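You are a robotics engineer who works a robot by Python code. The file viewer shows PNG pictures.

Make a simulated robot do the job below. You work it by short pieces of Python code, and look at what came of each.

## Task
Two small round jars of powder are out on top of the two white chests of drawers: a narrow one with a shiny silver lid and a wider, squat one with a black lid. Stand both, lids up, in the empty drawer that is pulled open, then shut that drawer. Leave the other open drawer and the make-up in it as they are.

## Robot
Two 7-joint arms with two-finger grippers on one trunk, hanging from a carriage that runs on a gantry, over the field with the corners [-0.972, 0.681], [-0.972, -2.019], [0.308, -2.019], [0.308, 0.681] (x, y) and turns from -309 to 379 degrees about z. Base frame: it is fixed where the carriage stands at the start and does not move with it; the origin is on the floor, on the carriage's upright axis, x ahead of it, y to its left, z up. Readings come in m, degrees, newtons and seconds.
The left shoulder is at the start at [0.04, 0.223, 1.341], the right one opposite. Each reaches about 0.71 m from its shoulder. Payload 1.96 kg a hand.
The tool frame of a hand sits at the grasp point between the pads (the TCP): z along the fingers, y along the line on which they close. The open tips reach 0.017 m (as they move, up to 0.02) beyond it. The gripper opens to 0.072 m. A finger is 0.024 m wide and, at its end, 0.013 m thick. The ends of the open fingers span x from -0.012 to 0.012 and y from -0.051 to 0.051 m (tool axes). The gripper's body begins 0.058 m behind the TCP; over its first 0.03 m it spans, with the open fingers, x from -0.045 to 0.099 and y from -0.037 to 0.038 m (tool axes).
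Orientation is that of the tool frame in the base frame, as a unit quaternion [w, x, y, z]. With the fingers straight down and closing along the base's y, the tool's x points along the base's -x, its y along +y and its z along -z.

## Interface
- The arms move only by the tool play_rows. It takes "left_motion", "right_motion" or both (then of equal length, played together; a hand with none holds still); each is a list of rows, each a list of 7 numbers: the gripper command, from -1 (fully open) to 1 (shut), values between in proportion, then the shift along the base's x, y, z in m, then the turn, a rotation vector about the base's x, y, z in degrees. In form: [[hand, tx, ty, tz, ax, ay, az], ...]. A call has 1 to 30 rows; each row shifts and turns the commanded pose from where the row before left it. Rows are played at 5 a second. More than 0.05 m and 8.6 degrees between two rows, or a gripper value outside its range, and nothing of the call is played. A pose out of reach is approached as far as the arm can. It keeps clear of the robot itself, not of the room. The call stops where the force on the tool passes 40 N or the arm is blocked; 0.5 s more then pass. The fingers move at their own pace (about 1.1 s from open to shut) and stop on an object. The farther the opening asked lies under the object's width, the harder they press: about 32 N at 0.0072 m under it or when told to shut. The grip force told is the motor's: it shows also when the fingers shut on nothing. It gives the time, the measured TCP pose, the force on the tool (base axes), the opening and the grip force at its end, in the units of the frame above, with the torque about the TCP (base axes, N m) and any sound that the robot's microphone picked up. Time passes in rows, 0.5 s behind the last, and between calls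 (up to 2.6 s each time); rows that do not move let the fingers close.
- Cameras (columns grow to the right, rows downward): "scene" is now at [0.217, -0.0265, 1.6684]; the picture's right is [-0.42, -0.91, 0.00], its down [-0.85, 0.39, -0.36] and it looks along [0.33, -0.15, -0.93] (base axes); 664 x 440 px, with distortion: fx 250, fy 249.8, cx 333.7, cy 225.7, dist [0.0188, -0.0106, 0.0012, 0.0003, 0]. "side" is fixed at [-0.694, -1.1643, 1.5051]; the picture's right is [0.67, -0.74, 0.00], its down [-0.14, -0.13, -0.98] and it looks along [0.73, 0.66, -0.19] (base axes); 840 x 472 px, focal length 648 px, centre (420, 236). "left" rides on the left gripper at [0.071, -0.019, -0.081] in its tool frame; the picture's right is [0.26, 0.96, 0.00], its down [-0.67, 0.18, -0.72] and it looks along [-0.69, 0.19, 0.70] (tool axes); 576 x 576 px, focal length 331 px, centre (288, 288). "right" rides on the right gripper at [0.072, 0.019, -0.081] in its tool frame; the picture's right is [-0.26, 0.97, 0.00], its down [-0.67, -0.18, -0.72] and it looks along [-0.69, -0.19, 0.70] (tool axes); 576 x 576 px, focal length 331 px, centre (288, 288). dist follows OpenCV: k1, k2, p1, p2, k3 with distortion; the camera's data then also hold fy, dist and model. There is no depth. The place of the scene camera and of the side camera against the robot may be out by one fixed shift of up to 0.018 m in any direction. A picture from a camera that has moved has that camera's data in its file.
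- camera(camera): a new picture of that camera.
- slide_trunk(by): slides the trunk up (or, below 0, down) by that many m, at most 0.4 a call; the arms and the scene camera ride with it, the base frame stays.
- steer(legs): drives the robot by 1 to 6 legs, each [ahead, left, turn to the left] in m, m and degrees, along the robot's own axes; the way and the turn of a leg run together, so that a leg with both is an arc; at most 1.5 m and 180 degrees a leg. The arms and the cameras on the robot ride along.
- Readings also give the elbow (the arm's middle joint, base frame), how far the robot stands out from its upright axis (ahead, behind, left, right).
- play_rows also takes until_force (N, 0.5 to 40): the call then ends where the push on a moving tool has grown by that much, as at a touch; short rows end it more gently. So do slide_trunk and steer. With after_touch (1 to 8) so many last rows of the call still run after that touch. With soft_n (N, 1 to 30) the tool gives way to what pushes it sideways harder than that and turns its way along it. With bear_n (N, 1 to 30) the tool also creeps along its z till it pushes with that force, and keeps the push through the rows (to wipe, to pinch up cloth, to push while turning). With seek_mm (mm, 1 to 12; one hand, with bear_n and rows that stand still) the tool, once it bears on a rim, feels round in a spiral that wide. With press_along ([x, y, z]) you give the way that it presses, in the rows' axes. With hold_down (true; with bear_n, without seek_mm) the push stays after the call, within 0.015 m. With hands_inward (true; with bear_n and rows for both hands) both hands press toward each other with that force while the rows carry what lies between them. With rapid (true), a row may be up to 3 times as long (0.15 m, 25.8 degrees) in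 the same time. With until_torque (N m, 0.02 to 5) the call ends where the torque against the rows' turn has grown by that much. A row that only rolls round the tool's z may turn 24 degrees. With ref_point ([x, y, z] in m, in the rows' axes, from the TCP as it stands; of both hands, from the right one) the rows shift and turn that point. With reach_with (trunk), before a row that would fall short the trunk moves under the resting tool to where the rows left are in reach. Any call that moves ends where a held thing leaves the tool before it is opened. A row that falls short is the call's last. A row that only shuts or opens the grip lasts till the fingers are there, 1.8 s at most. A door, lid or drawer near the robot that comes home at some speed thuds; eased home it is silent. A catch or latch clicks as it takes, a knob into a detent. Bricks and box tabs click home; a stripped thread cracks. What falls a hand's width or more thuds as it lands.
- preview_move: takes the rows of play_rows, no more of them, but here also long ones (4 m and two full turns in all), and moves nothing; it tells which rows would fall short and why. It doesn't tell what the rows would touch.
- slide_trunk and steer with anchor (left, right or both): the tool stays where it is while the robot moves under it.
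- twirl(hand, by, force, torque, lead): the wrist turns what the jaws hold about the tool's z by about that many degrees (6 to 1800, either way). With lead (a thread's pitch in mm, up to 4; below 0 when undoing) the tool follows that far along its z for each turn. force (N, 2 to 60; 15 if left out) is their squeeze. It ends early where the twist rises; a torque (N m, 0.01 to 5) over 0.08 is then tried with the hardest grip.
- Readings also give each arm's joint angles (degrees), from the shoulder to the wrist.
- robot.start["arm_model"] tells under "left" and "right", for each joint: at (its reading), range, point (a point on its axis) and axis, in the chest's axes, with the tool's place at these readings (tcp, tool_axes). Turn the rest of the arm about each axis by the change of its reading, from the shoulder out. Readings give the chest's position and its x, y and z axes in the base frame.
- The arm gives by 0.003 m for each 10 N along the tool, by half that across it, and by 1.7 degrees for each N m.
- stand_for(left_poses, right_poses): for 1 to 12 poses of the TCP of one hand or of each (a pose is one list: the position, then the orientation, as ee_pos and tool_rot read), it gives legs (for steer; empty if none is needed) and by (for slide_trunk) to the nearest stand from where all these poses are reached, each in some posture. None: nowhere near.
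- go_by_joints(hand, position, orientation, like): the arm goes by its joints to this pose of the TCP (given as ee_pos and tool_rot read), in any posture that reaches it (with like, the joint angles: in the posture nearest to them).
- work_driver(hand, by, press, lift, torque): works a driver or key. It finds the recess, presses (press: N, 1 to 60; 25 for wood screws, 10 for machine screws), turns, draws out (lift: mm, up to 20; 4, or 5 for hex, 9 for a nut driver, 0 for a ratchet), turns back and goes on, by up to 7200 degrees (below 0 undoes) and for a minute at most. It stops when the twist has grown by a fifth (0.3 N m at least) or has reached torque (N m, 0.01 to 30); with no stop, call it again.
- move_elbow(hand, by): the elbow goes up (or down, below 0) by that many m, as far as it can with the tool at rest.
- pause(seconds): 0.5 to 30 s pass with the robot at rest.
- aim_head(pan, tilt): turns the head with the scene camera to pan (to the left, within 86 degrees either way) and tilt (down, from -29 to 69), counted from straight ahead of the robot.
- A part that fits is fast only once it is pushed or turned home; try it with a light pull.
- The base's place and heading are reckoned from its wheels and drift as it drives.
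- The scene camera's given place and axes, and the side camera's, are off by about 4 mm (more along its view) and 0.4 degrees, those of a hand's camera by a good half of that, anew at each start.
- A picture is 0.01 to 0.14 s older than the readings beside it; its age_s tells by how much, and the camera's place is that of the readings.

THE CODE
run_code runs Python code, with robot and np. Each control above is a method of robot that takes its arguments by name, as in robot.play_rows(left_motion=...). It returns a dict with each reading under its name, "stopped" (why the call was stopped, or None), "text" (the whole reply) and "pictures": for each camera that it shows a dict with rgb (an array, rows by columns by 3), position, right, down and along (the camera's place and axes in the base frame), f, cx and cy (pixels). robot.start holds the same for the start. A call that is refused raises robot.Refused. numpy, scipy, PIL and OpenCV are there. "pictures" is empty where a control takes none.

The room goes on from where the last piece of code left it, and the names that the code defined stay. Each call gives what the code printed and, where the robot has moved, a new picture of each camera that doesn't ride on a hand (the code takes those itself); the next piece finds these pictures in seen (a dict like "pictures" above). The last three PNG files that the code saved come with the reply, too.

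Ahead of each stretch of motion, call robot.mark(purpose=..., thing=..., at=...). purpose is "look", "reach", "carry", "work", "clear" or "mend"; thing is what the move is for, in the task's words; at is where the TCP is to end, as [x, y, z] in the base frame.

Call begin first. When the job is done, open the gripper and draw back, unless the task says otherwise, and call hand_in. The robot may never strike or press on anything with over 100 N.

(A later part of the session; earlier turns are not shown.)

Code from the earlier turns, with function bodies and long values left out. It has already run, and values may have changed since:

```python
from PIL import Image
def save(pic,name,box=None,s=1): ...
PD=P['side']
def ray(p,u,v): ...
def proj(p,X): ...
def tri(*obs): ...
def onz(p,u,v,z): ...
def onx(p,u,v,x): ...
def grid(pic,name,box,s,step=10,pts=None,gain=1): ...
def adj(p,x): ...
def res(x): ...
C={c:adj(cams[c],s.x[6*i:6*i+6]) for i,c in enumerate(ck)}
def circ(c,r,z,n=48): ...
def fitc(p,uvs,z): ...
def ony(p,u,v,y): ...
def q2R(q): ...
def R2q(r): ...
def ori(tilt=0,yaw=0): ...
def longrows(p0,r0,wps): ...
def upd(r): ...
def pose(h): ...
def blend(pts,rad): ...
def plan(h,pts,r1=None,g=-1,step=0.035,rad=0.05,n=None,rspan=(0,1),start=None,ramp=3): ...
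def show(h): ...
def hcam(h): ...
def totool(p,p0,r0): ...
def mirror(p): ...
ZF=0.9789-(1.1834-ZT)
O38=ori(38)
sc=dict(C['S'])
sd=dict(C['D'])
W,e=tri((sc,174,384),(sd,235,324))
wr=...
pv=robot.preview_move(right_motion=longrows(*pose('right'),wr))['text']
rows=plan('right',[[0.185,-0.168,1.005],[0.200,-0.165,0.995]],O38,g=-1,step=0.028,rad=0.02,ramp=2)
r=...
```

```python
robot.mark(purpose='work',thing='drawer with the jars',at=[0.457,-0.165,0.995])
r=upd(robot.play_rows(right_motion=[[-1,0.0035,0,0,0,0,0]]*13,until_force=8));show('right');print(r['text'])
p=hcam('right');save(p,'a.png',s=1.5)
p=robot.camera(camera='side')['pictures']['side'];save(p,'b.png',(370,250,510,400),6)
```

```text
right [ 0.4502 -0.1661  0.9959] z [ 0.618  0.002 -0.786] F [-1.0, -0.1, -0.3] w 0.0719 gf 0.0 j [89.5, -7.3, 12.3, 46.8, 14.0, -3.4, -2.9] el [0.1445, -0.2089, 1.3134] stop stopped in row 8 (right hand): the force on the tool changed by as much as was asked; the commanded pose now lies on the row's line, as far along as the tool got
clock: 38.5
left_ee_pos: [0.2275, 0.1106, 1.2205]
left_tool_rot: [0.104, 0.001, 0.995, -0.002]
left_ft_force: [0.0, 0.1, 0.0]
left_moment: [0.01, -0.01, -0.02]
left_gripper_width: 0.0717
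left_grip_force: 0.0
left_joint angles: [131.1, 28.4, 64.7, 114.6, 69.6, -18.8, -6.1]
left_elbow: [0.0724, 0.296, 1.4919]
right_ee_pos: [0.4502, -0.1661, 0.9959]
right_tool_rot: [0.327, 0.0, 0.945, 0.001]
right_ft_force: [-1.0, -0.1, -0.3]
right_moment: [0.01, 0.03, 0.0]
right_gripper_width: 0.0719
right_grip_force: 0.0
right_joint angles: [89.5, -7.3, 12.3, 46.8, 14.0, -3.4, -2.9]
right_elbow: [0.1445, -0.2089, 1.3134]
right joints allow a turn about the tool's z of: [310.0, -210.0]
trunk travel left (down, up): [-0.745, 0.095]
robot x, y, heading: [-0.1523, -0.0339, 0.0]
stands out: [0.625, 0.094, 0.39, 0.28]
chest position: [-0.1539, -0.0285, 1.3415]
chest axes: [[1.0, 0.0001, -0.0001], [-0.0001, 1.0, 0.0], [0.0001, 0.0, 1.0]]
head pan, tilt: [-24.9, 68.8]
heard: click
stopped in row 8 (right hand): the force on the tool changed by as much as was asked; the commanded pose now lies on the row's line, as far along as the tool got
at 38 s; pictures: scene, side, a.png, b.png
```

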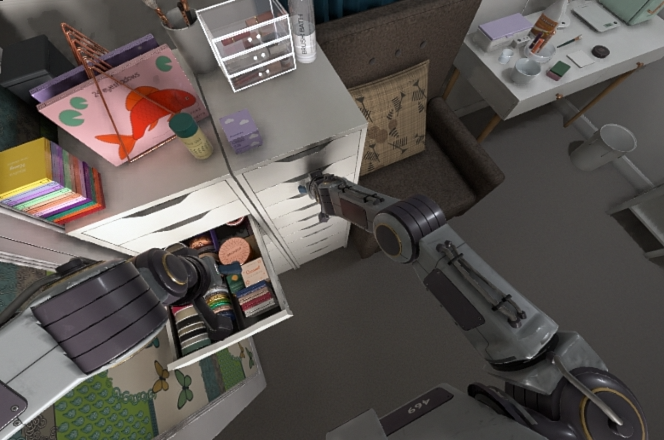

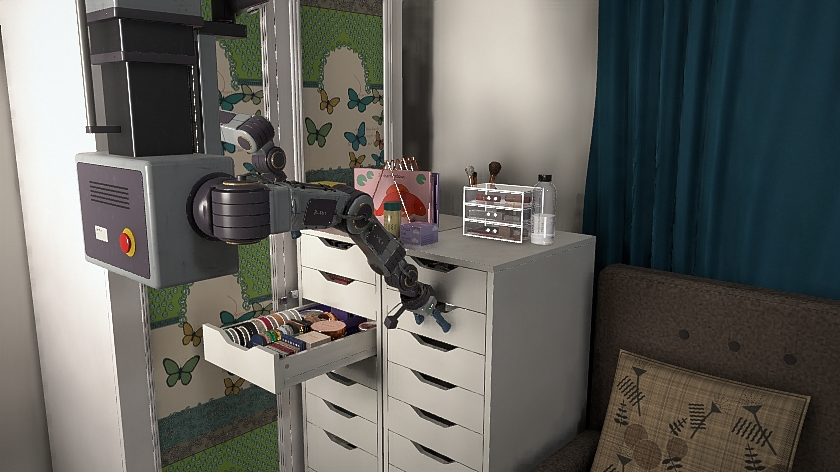

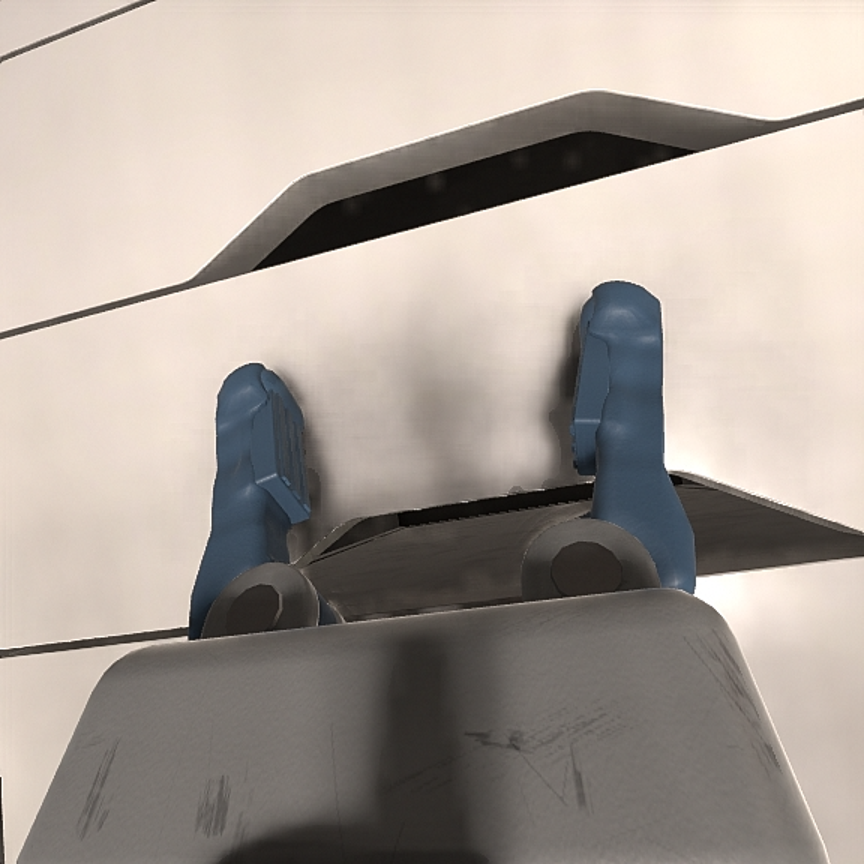

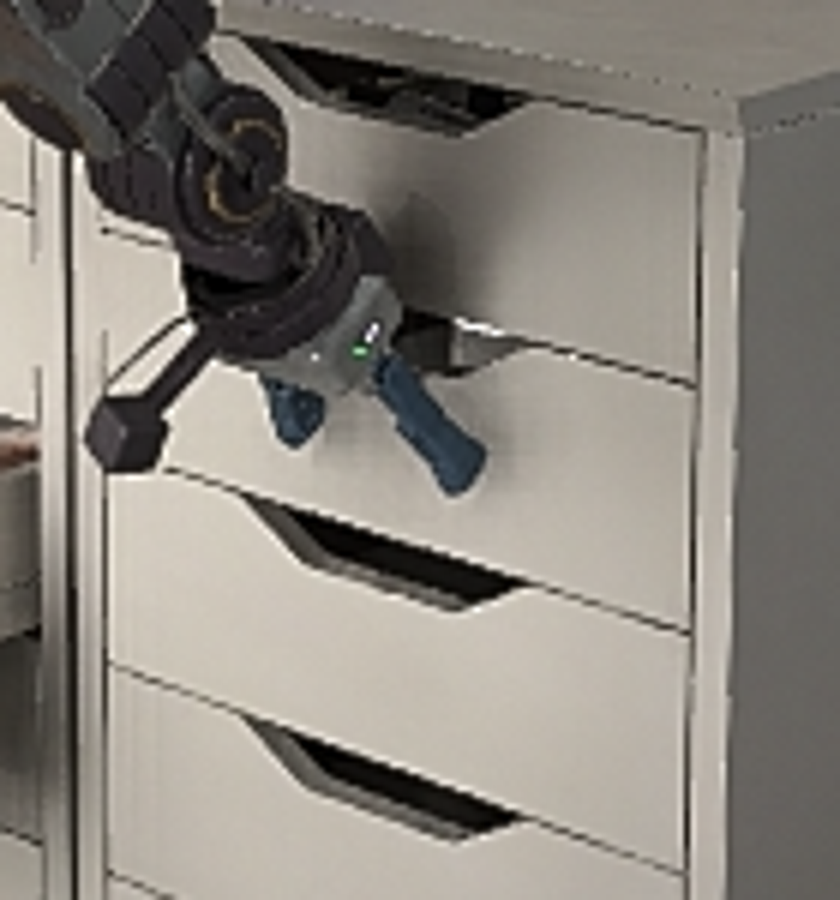

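```python
E=[0.31,-0.19,1.07]
robot.mark(purpose='clear',thing='drawer with the jars',at=E)
r=upd(robot.play_rows(right_motion=plan('right',[E],None,g=-1,step=0.035,ramp=2)));show('right');print([l for l in r['text'].split('\n') if 'heard' in l])
p=hcam('right');save(p,'a.png',s=1.5)
p=robot.camera(camera='side')['pictures']['side']
box=(190,150,610,430)
im=Image.new('RGB',(1050,1400))
for i,q in enumerate((PD,p)): im.paste(Image.fromarray(np.asarray(q['rgb']).astype(np.uint8)).crop(box).resize((1050,700),Image.BICUBIC),(0,700*i))
im.save('b.png')
```

```text
right [ 0.3103 -0.1906  1.0693] z [ 0.618  0.002 -0.786] F [-0.1, 0.2, -0.1] w 0.0719 gf 0.0 j [122.4, 0.0, 16.5, 109.8, 17.9, 24.7, 6.0] el [0.1239, -0.2408, 1.4606] stop None
[]
at 40 s; pictures: scene, side, a.png, b.png
```

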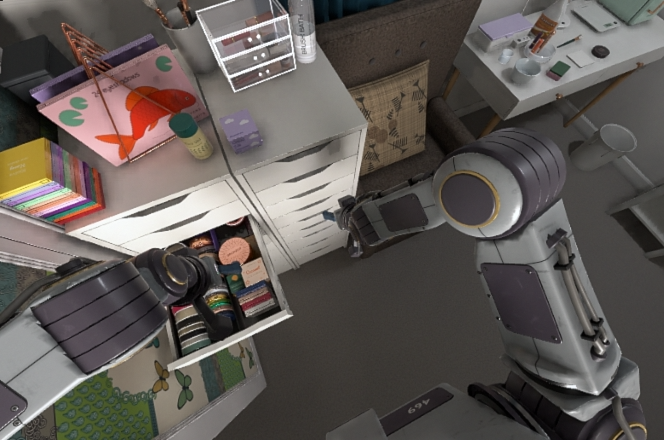

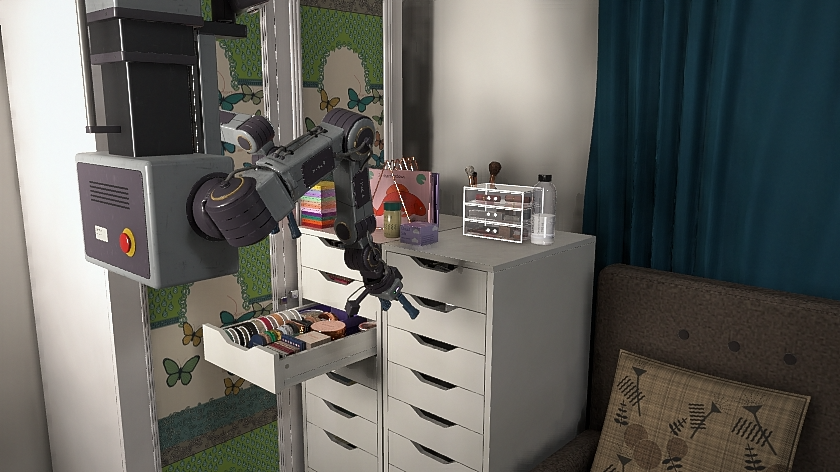

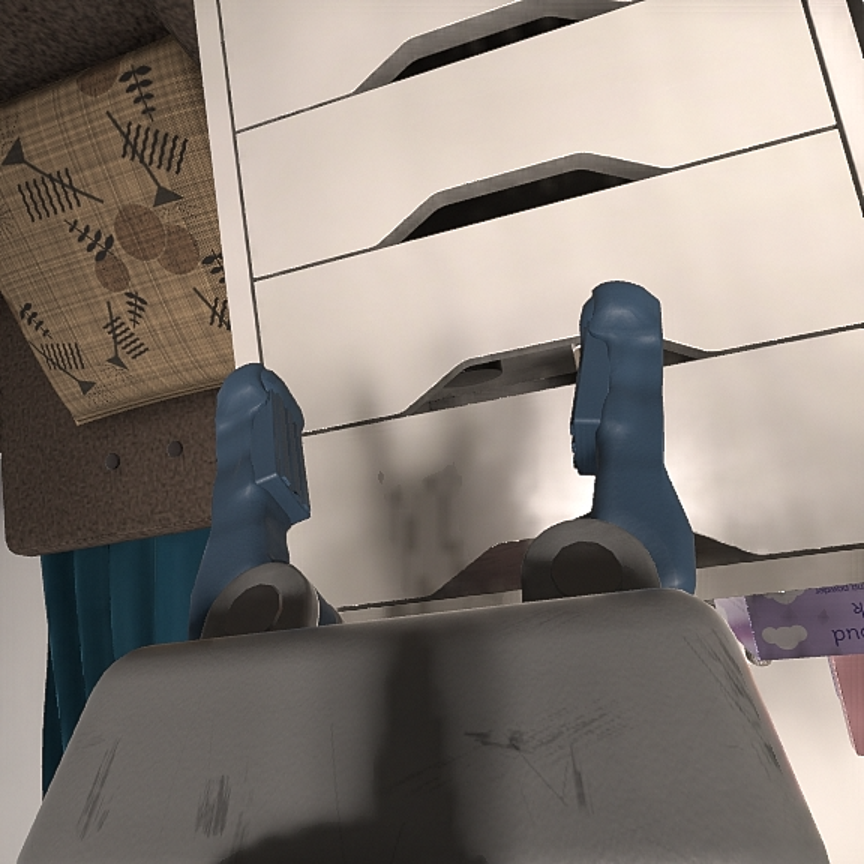

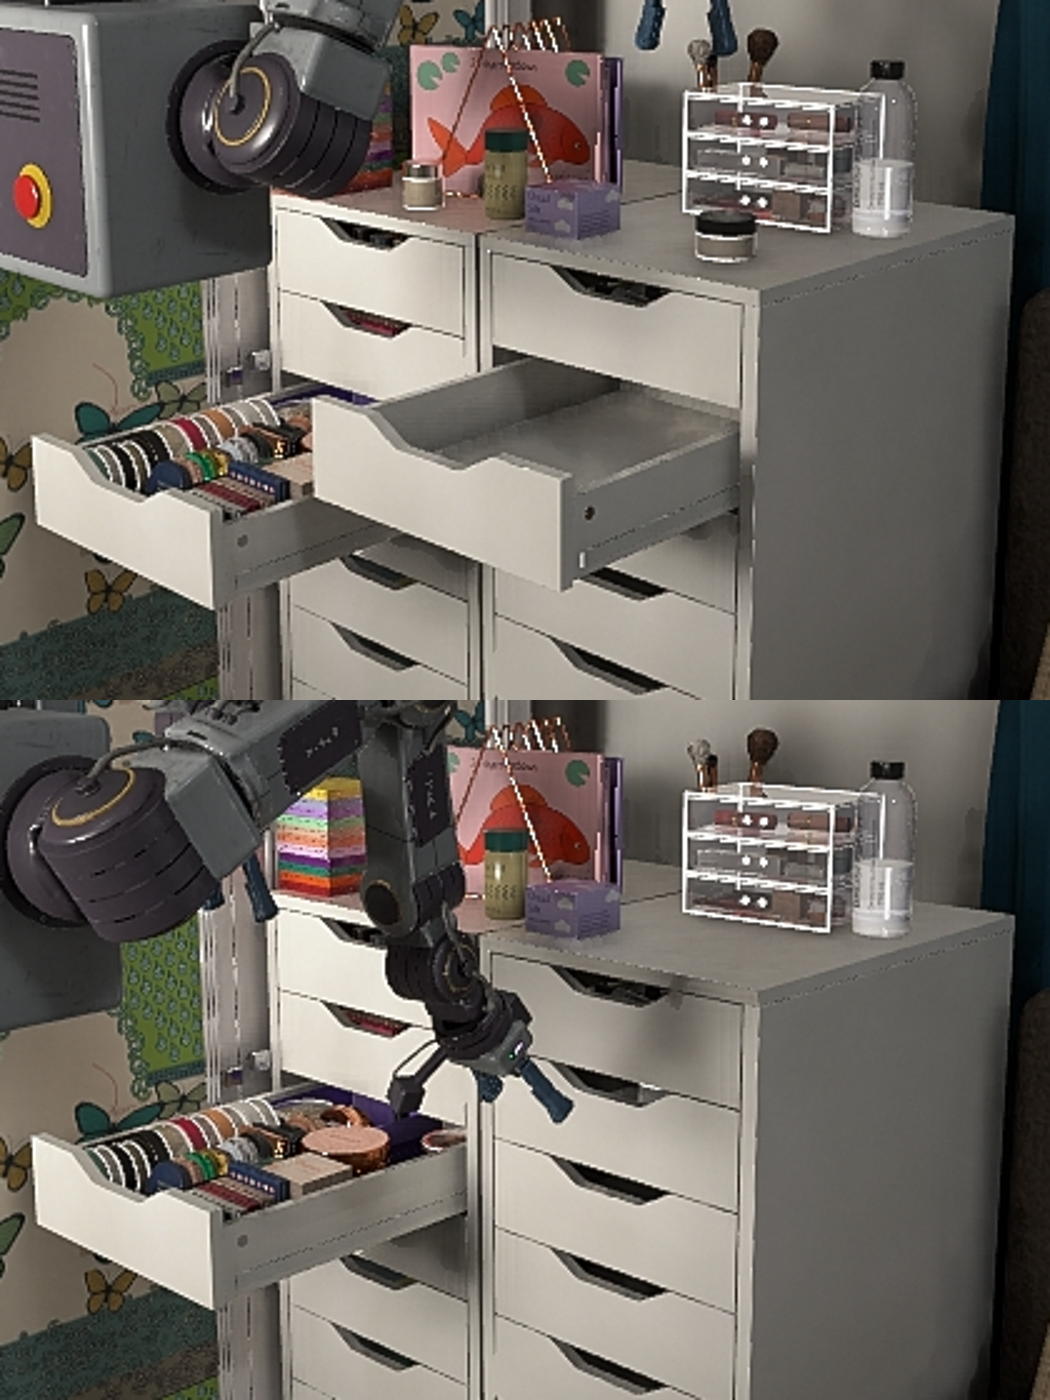

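```python
pts=circ([0.3865+.242,-0.0963],.024,ZF+.0515,24)+circ([0.3875+.242,-0.21],.031,ZF+.039,24)
grid(hcam('right'),'a.png',(260,205,480,295),6,50,pts=pts,gain=1.6)
sd=dict(C['D']);sd['rgb']=p['rgb'];grid(sd,'b.png',(400,280,480,330),12,50,pts=pts,gain=1.3)
```

```text
at 40 s; pictures: a.png, b.png
```

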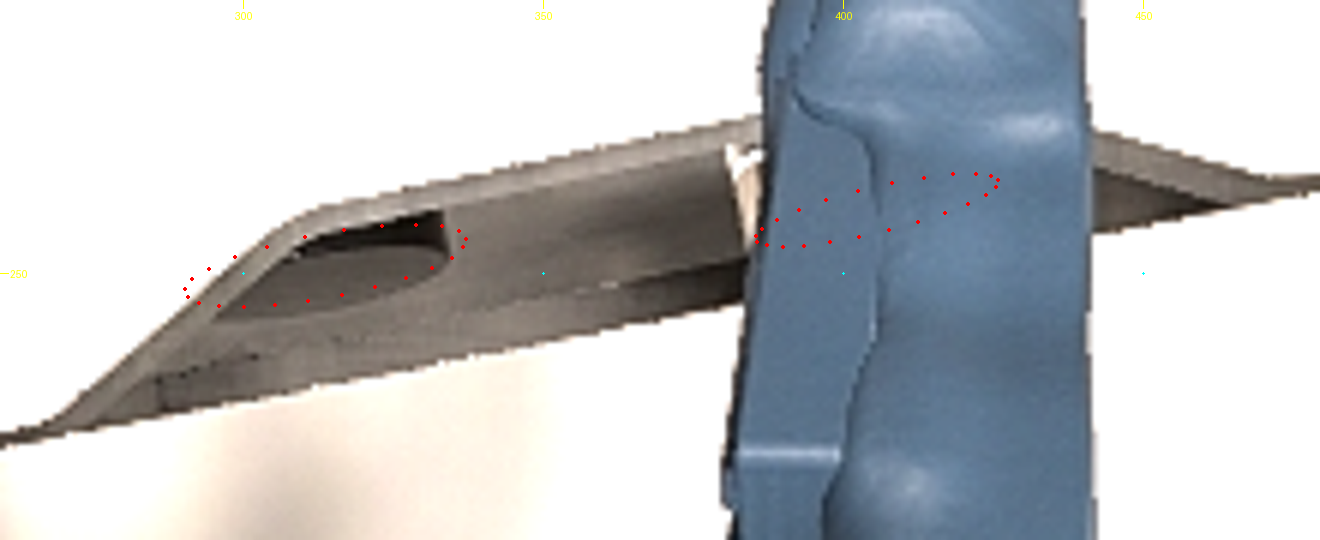

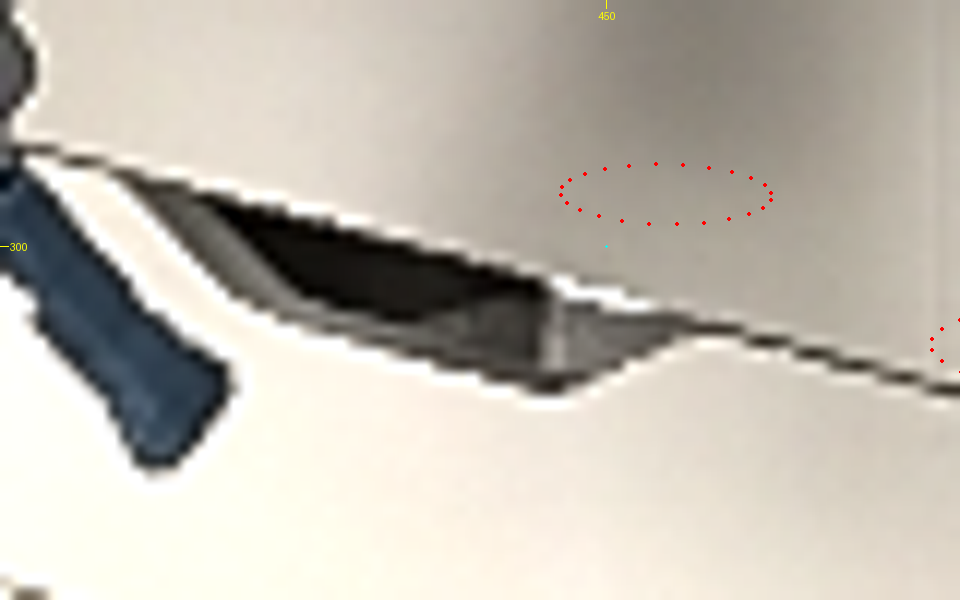

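Request:
hand_in()

```text
Handed in.
```

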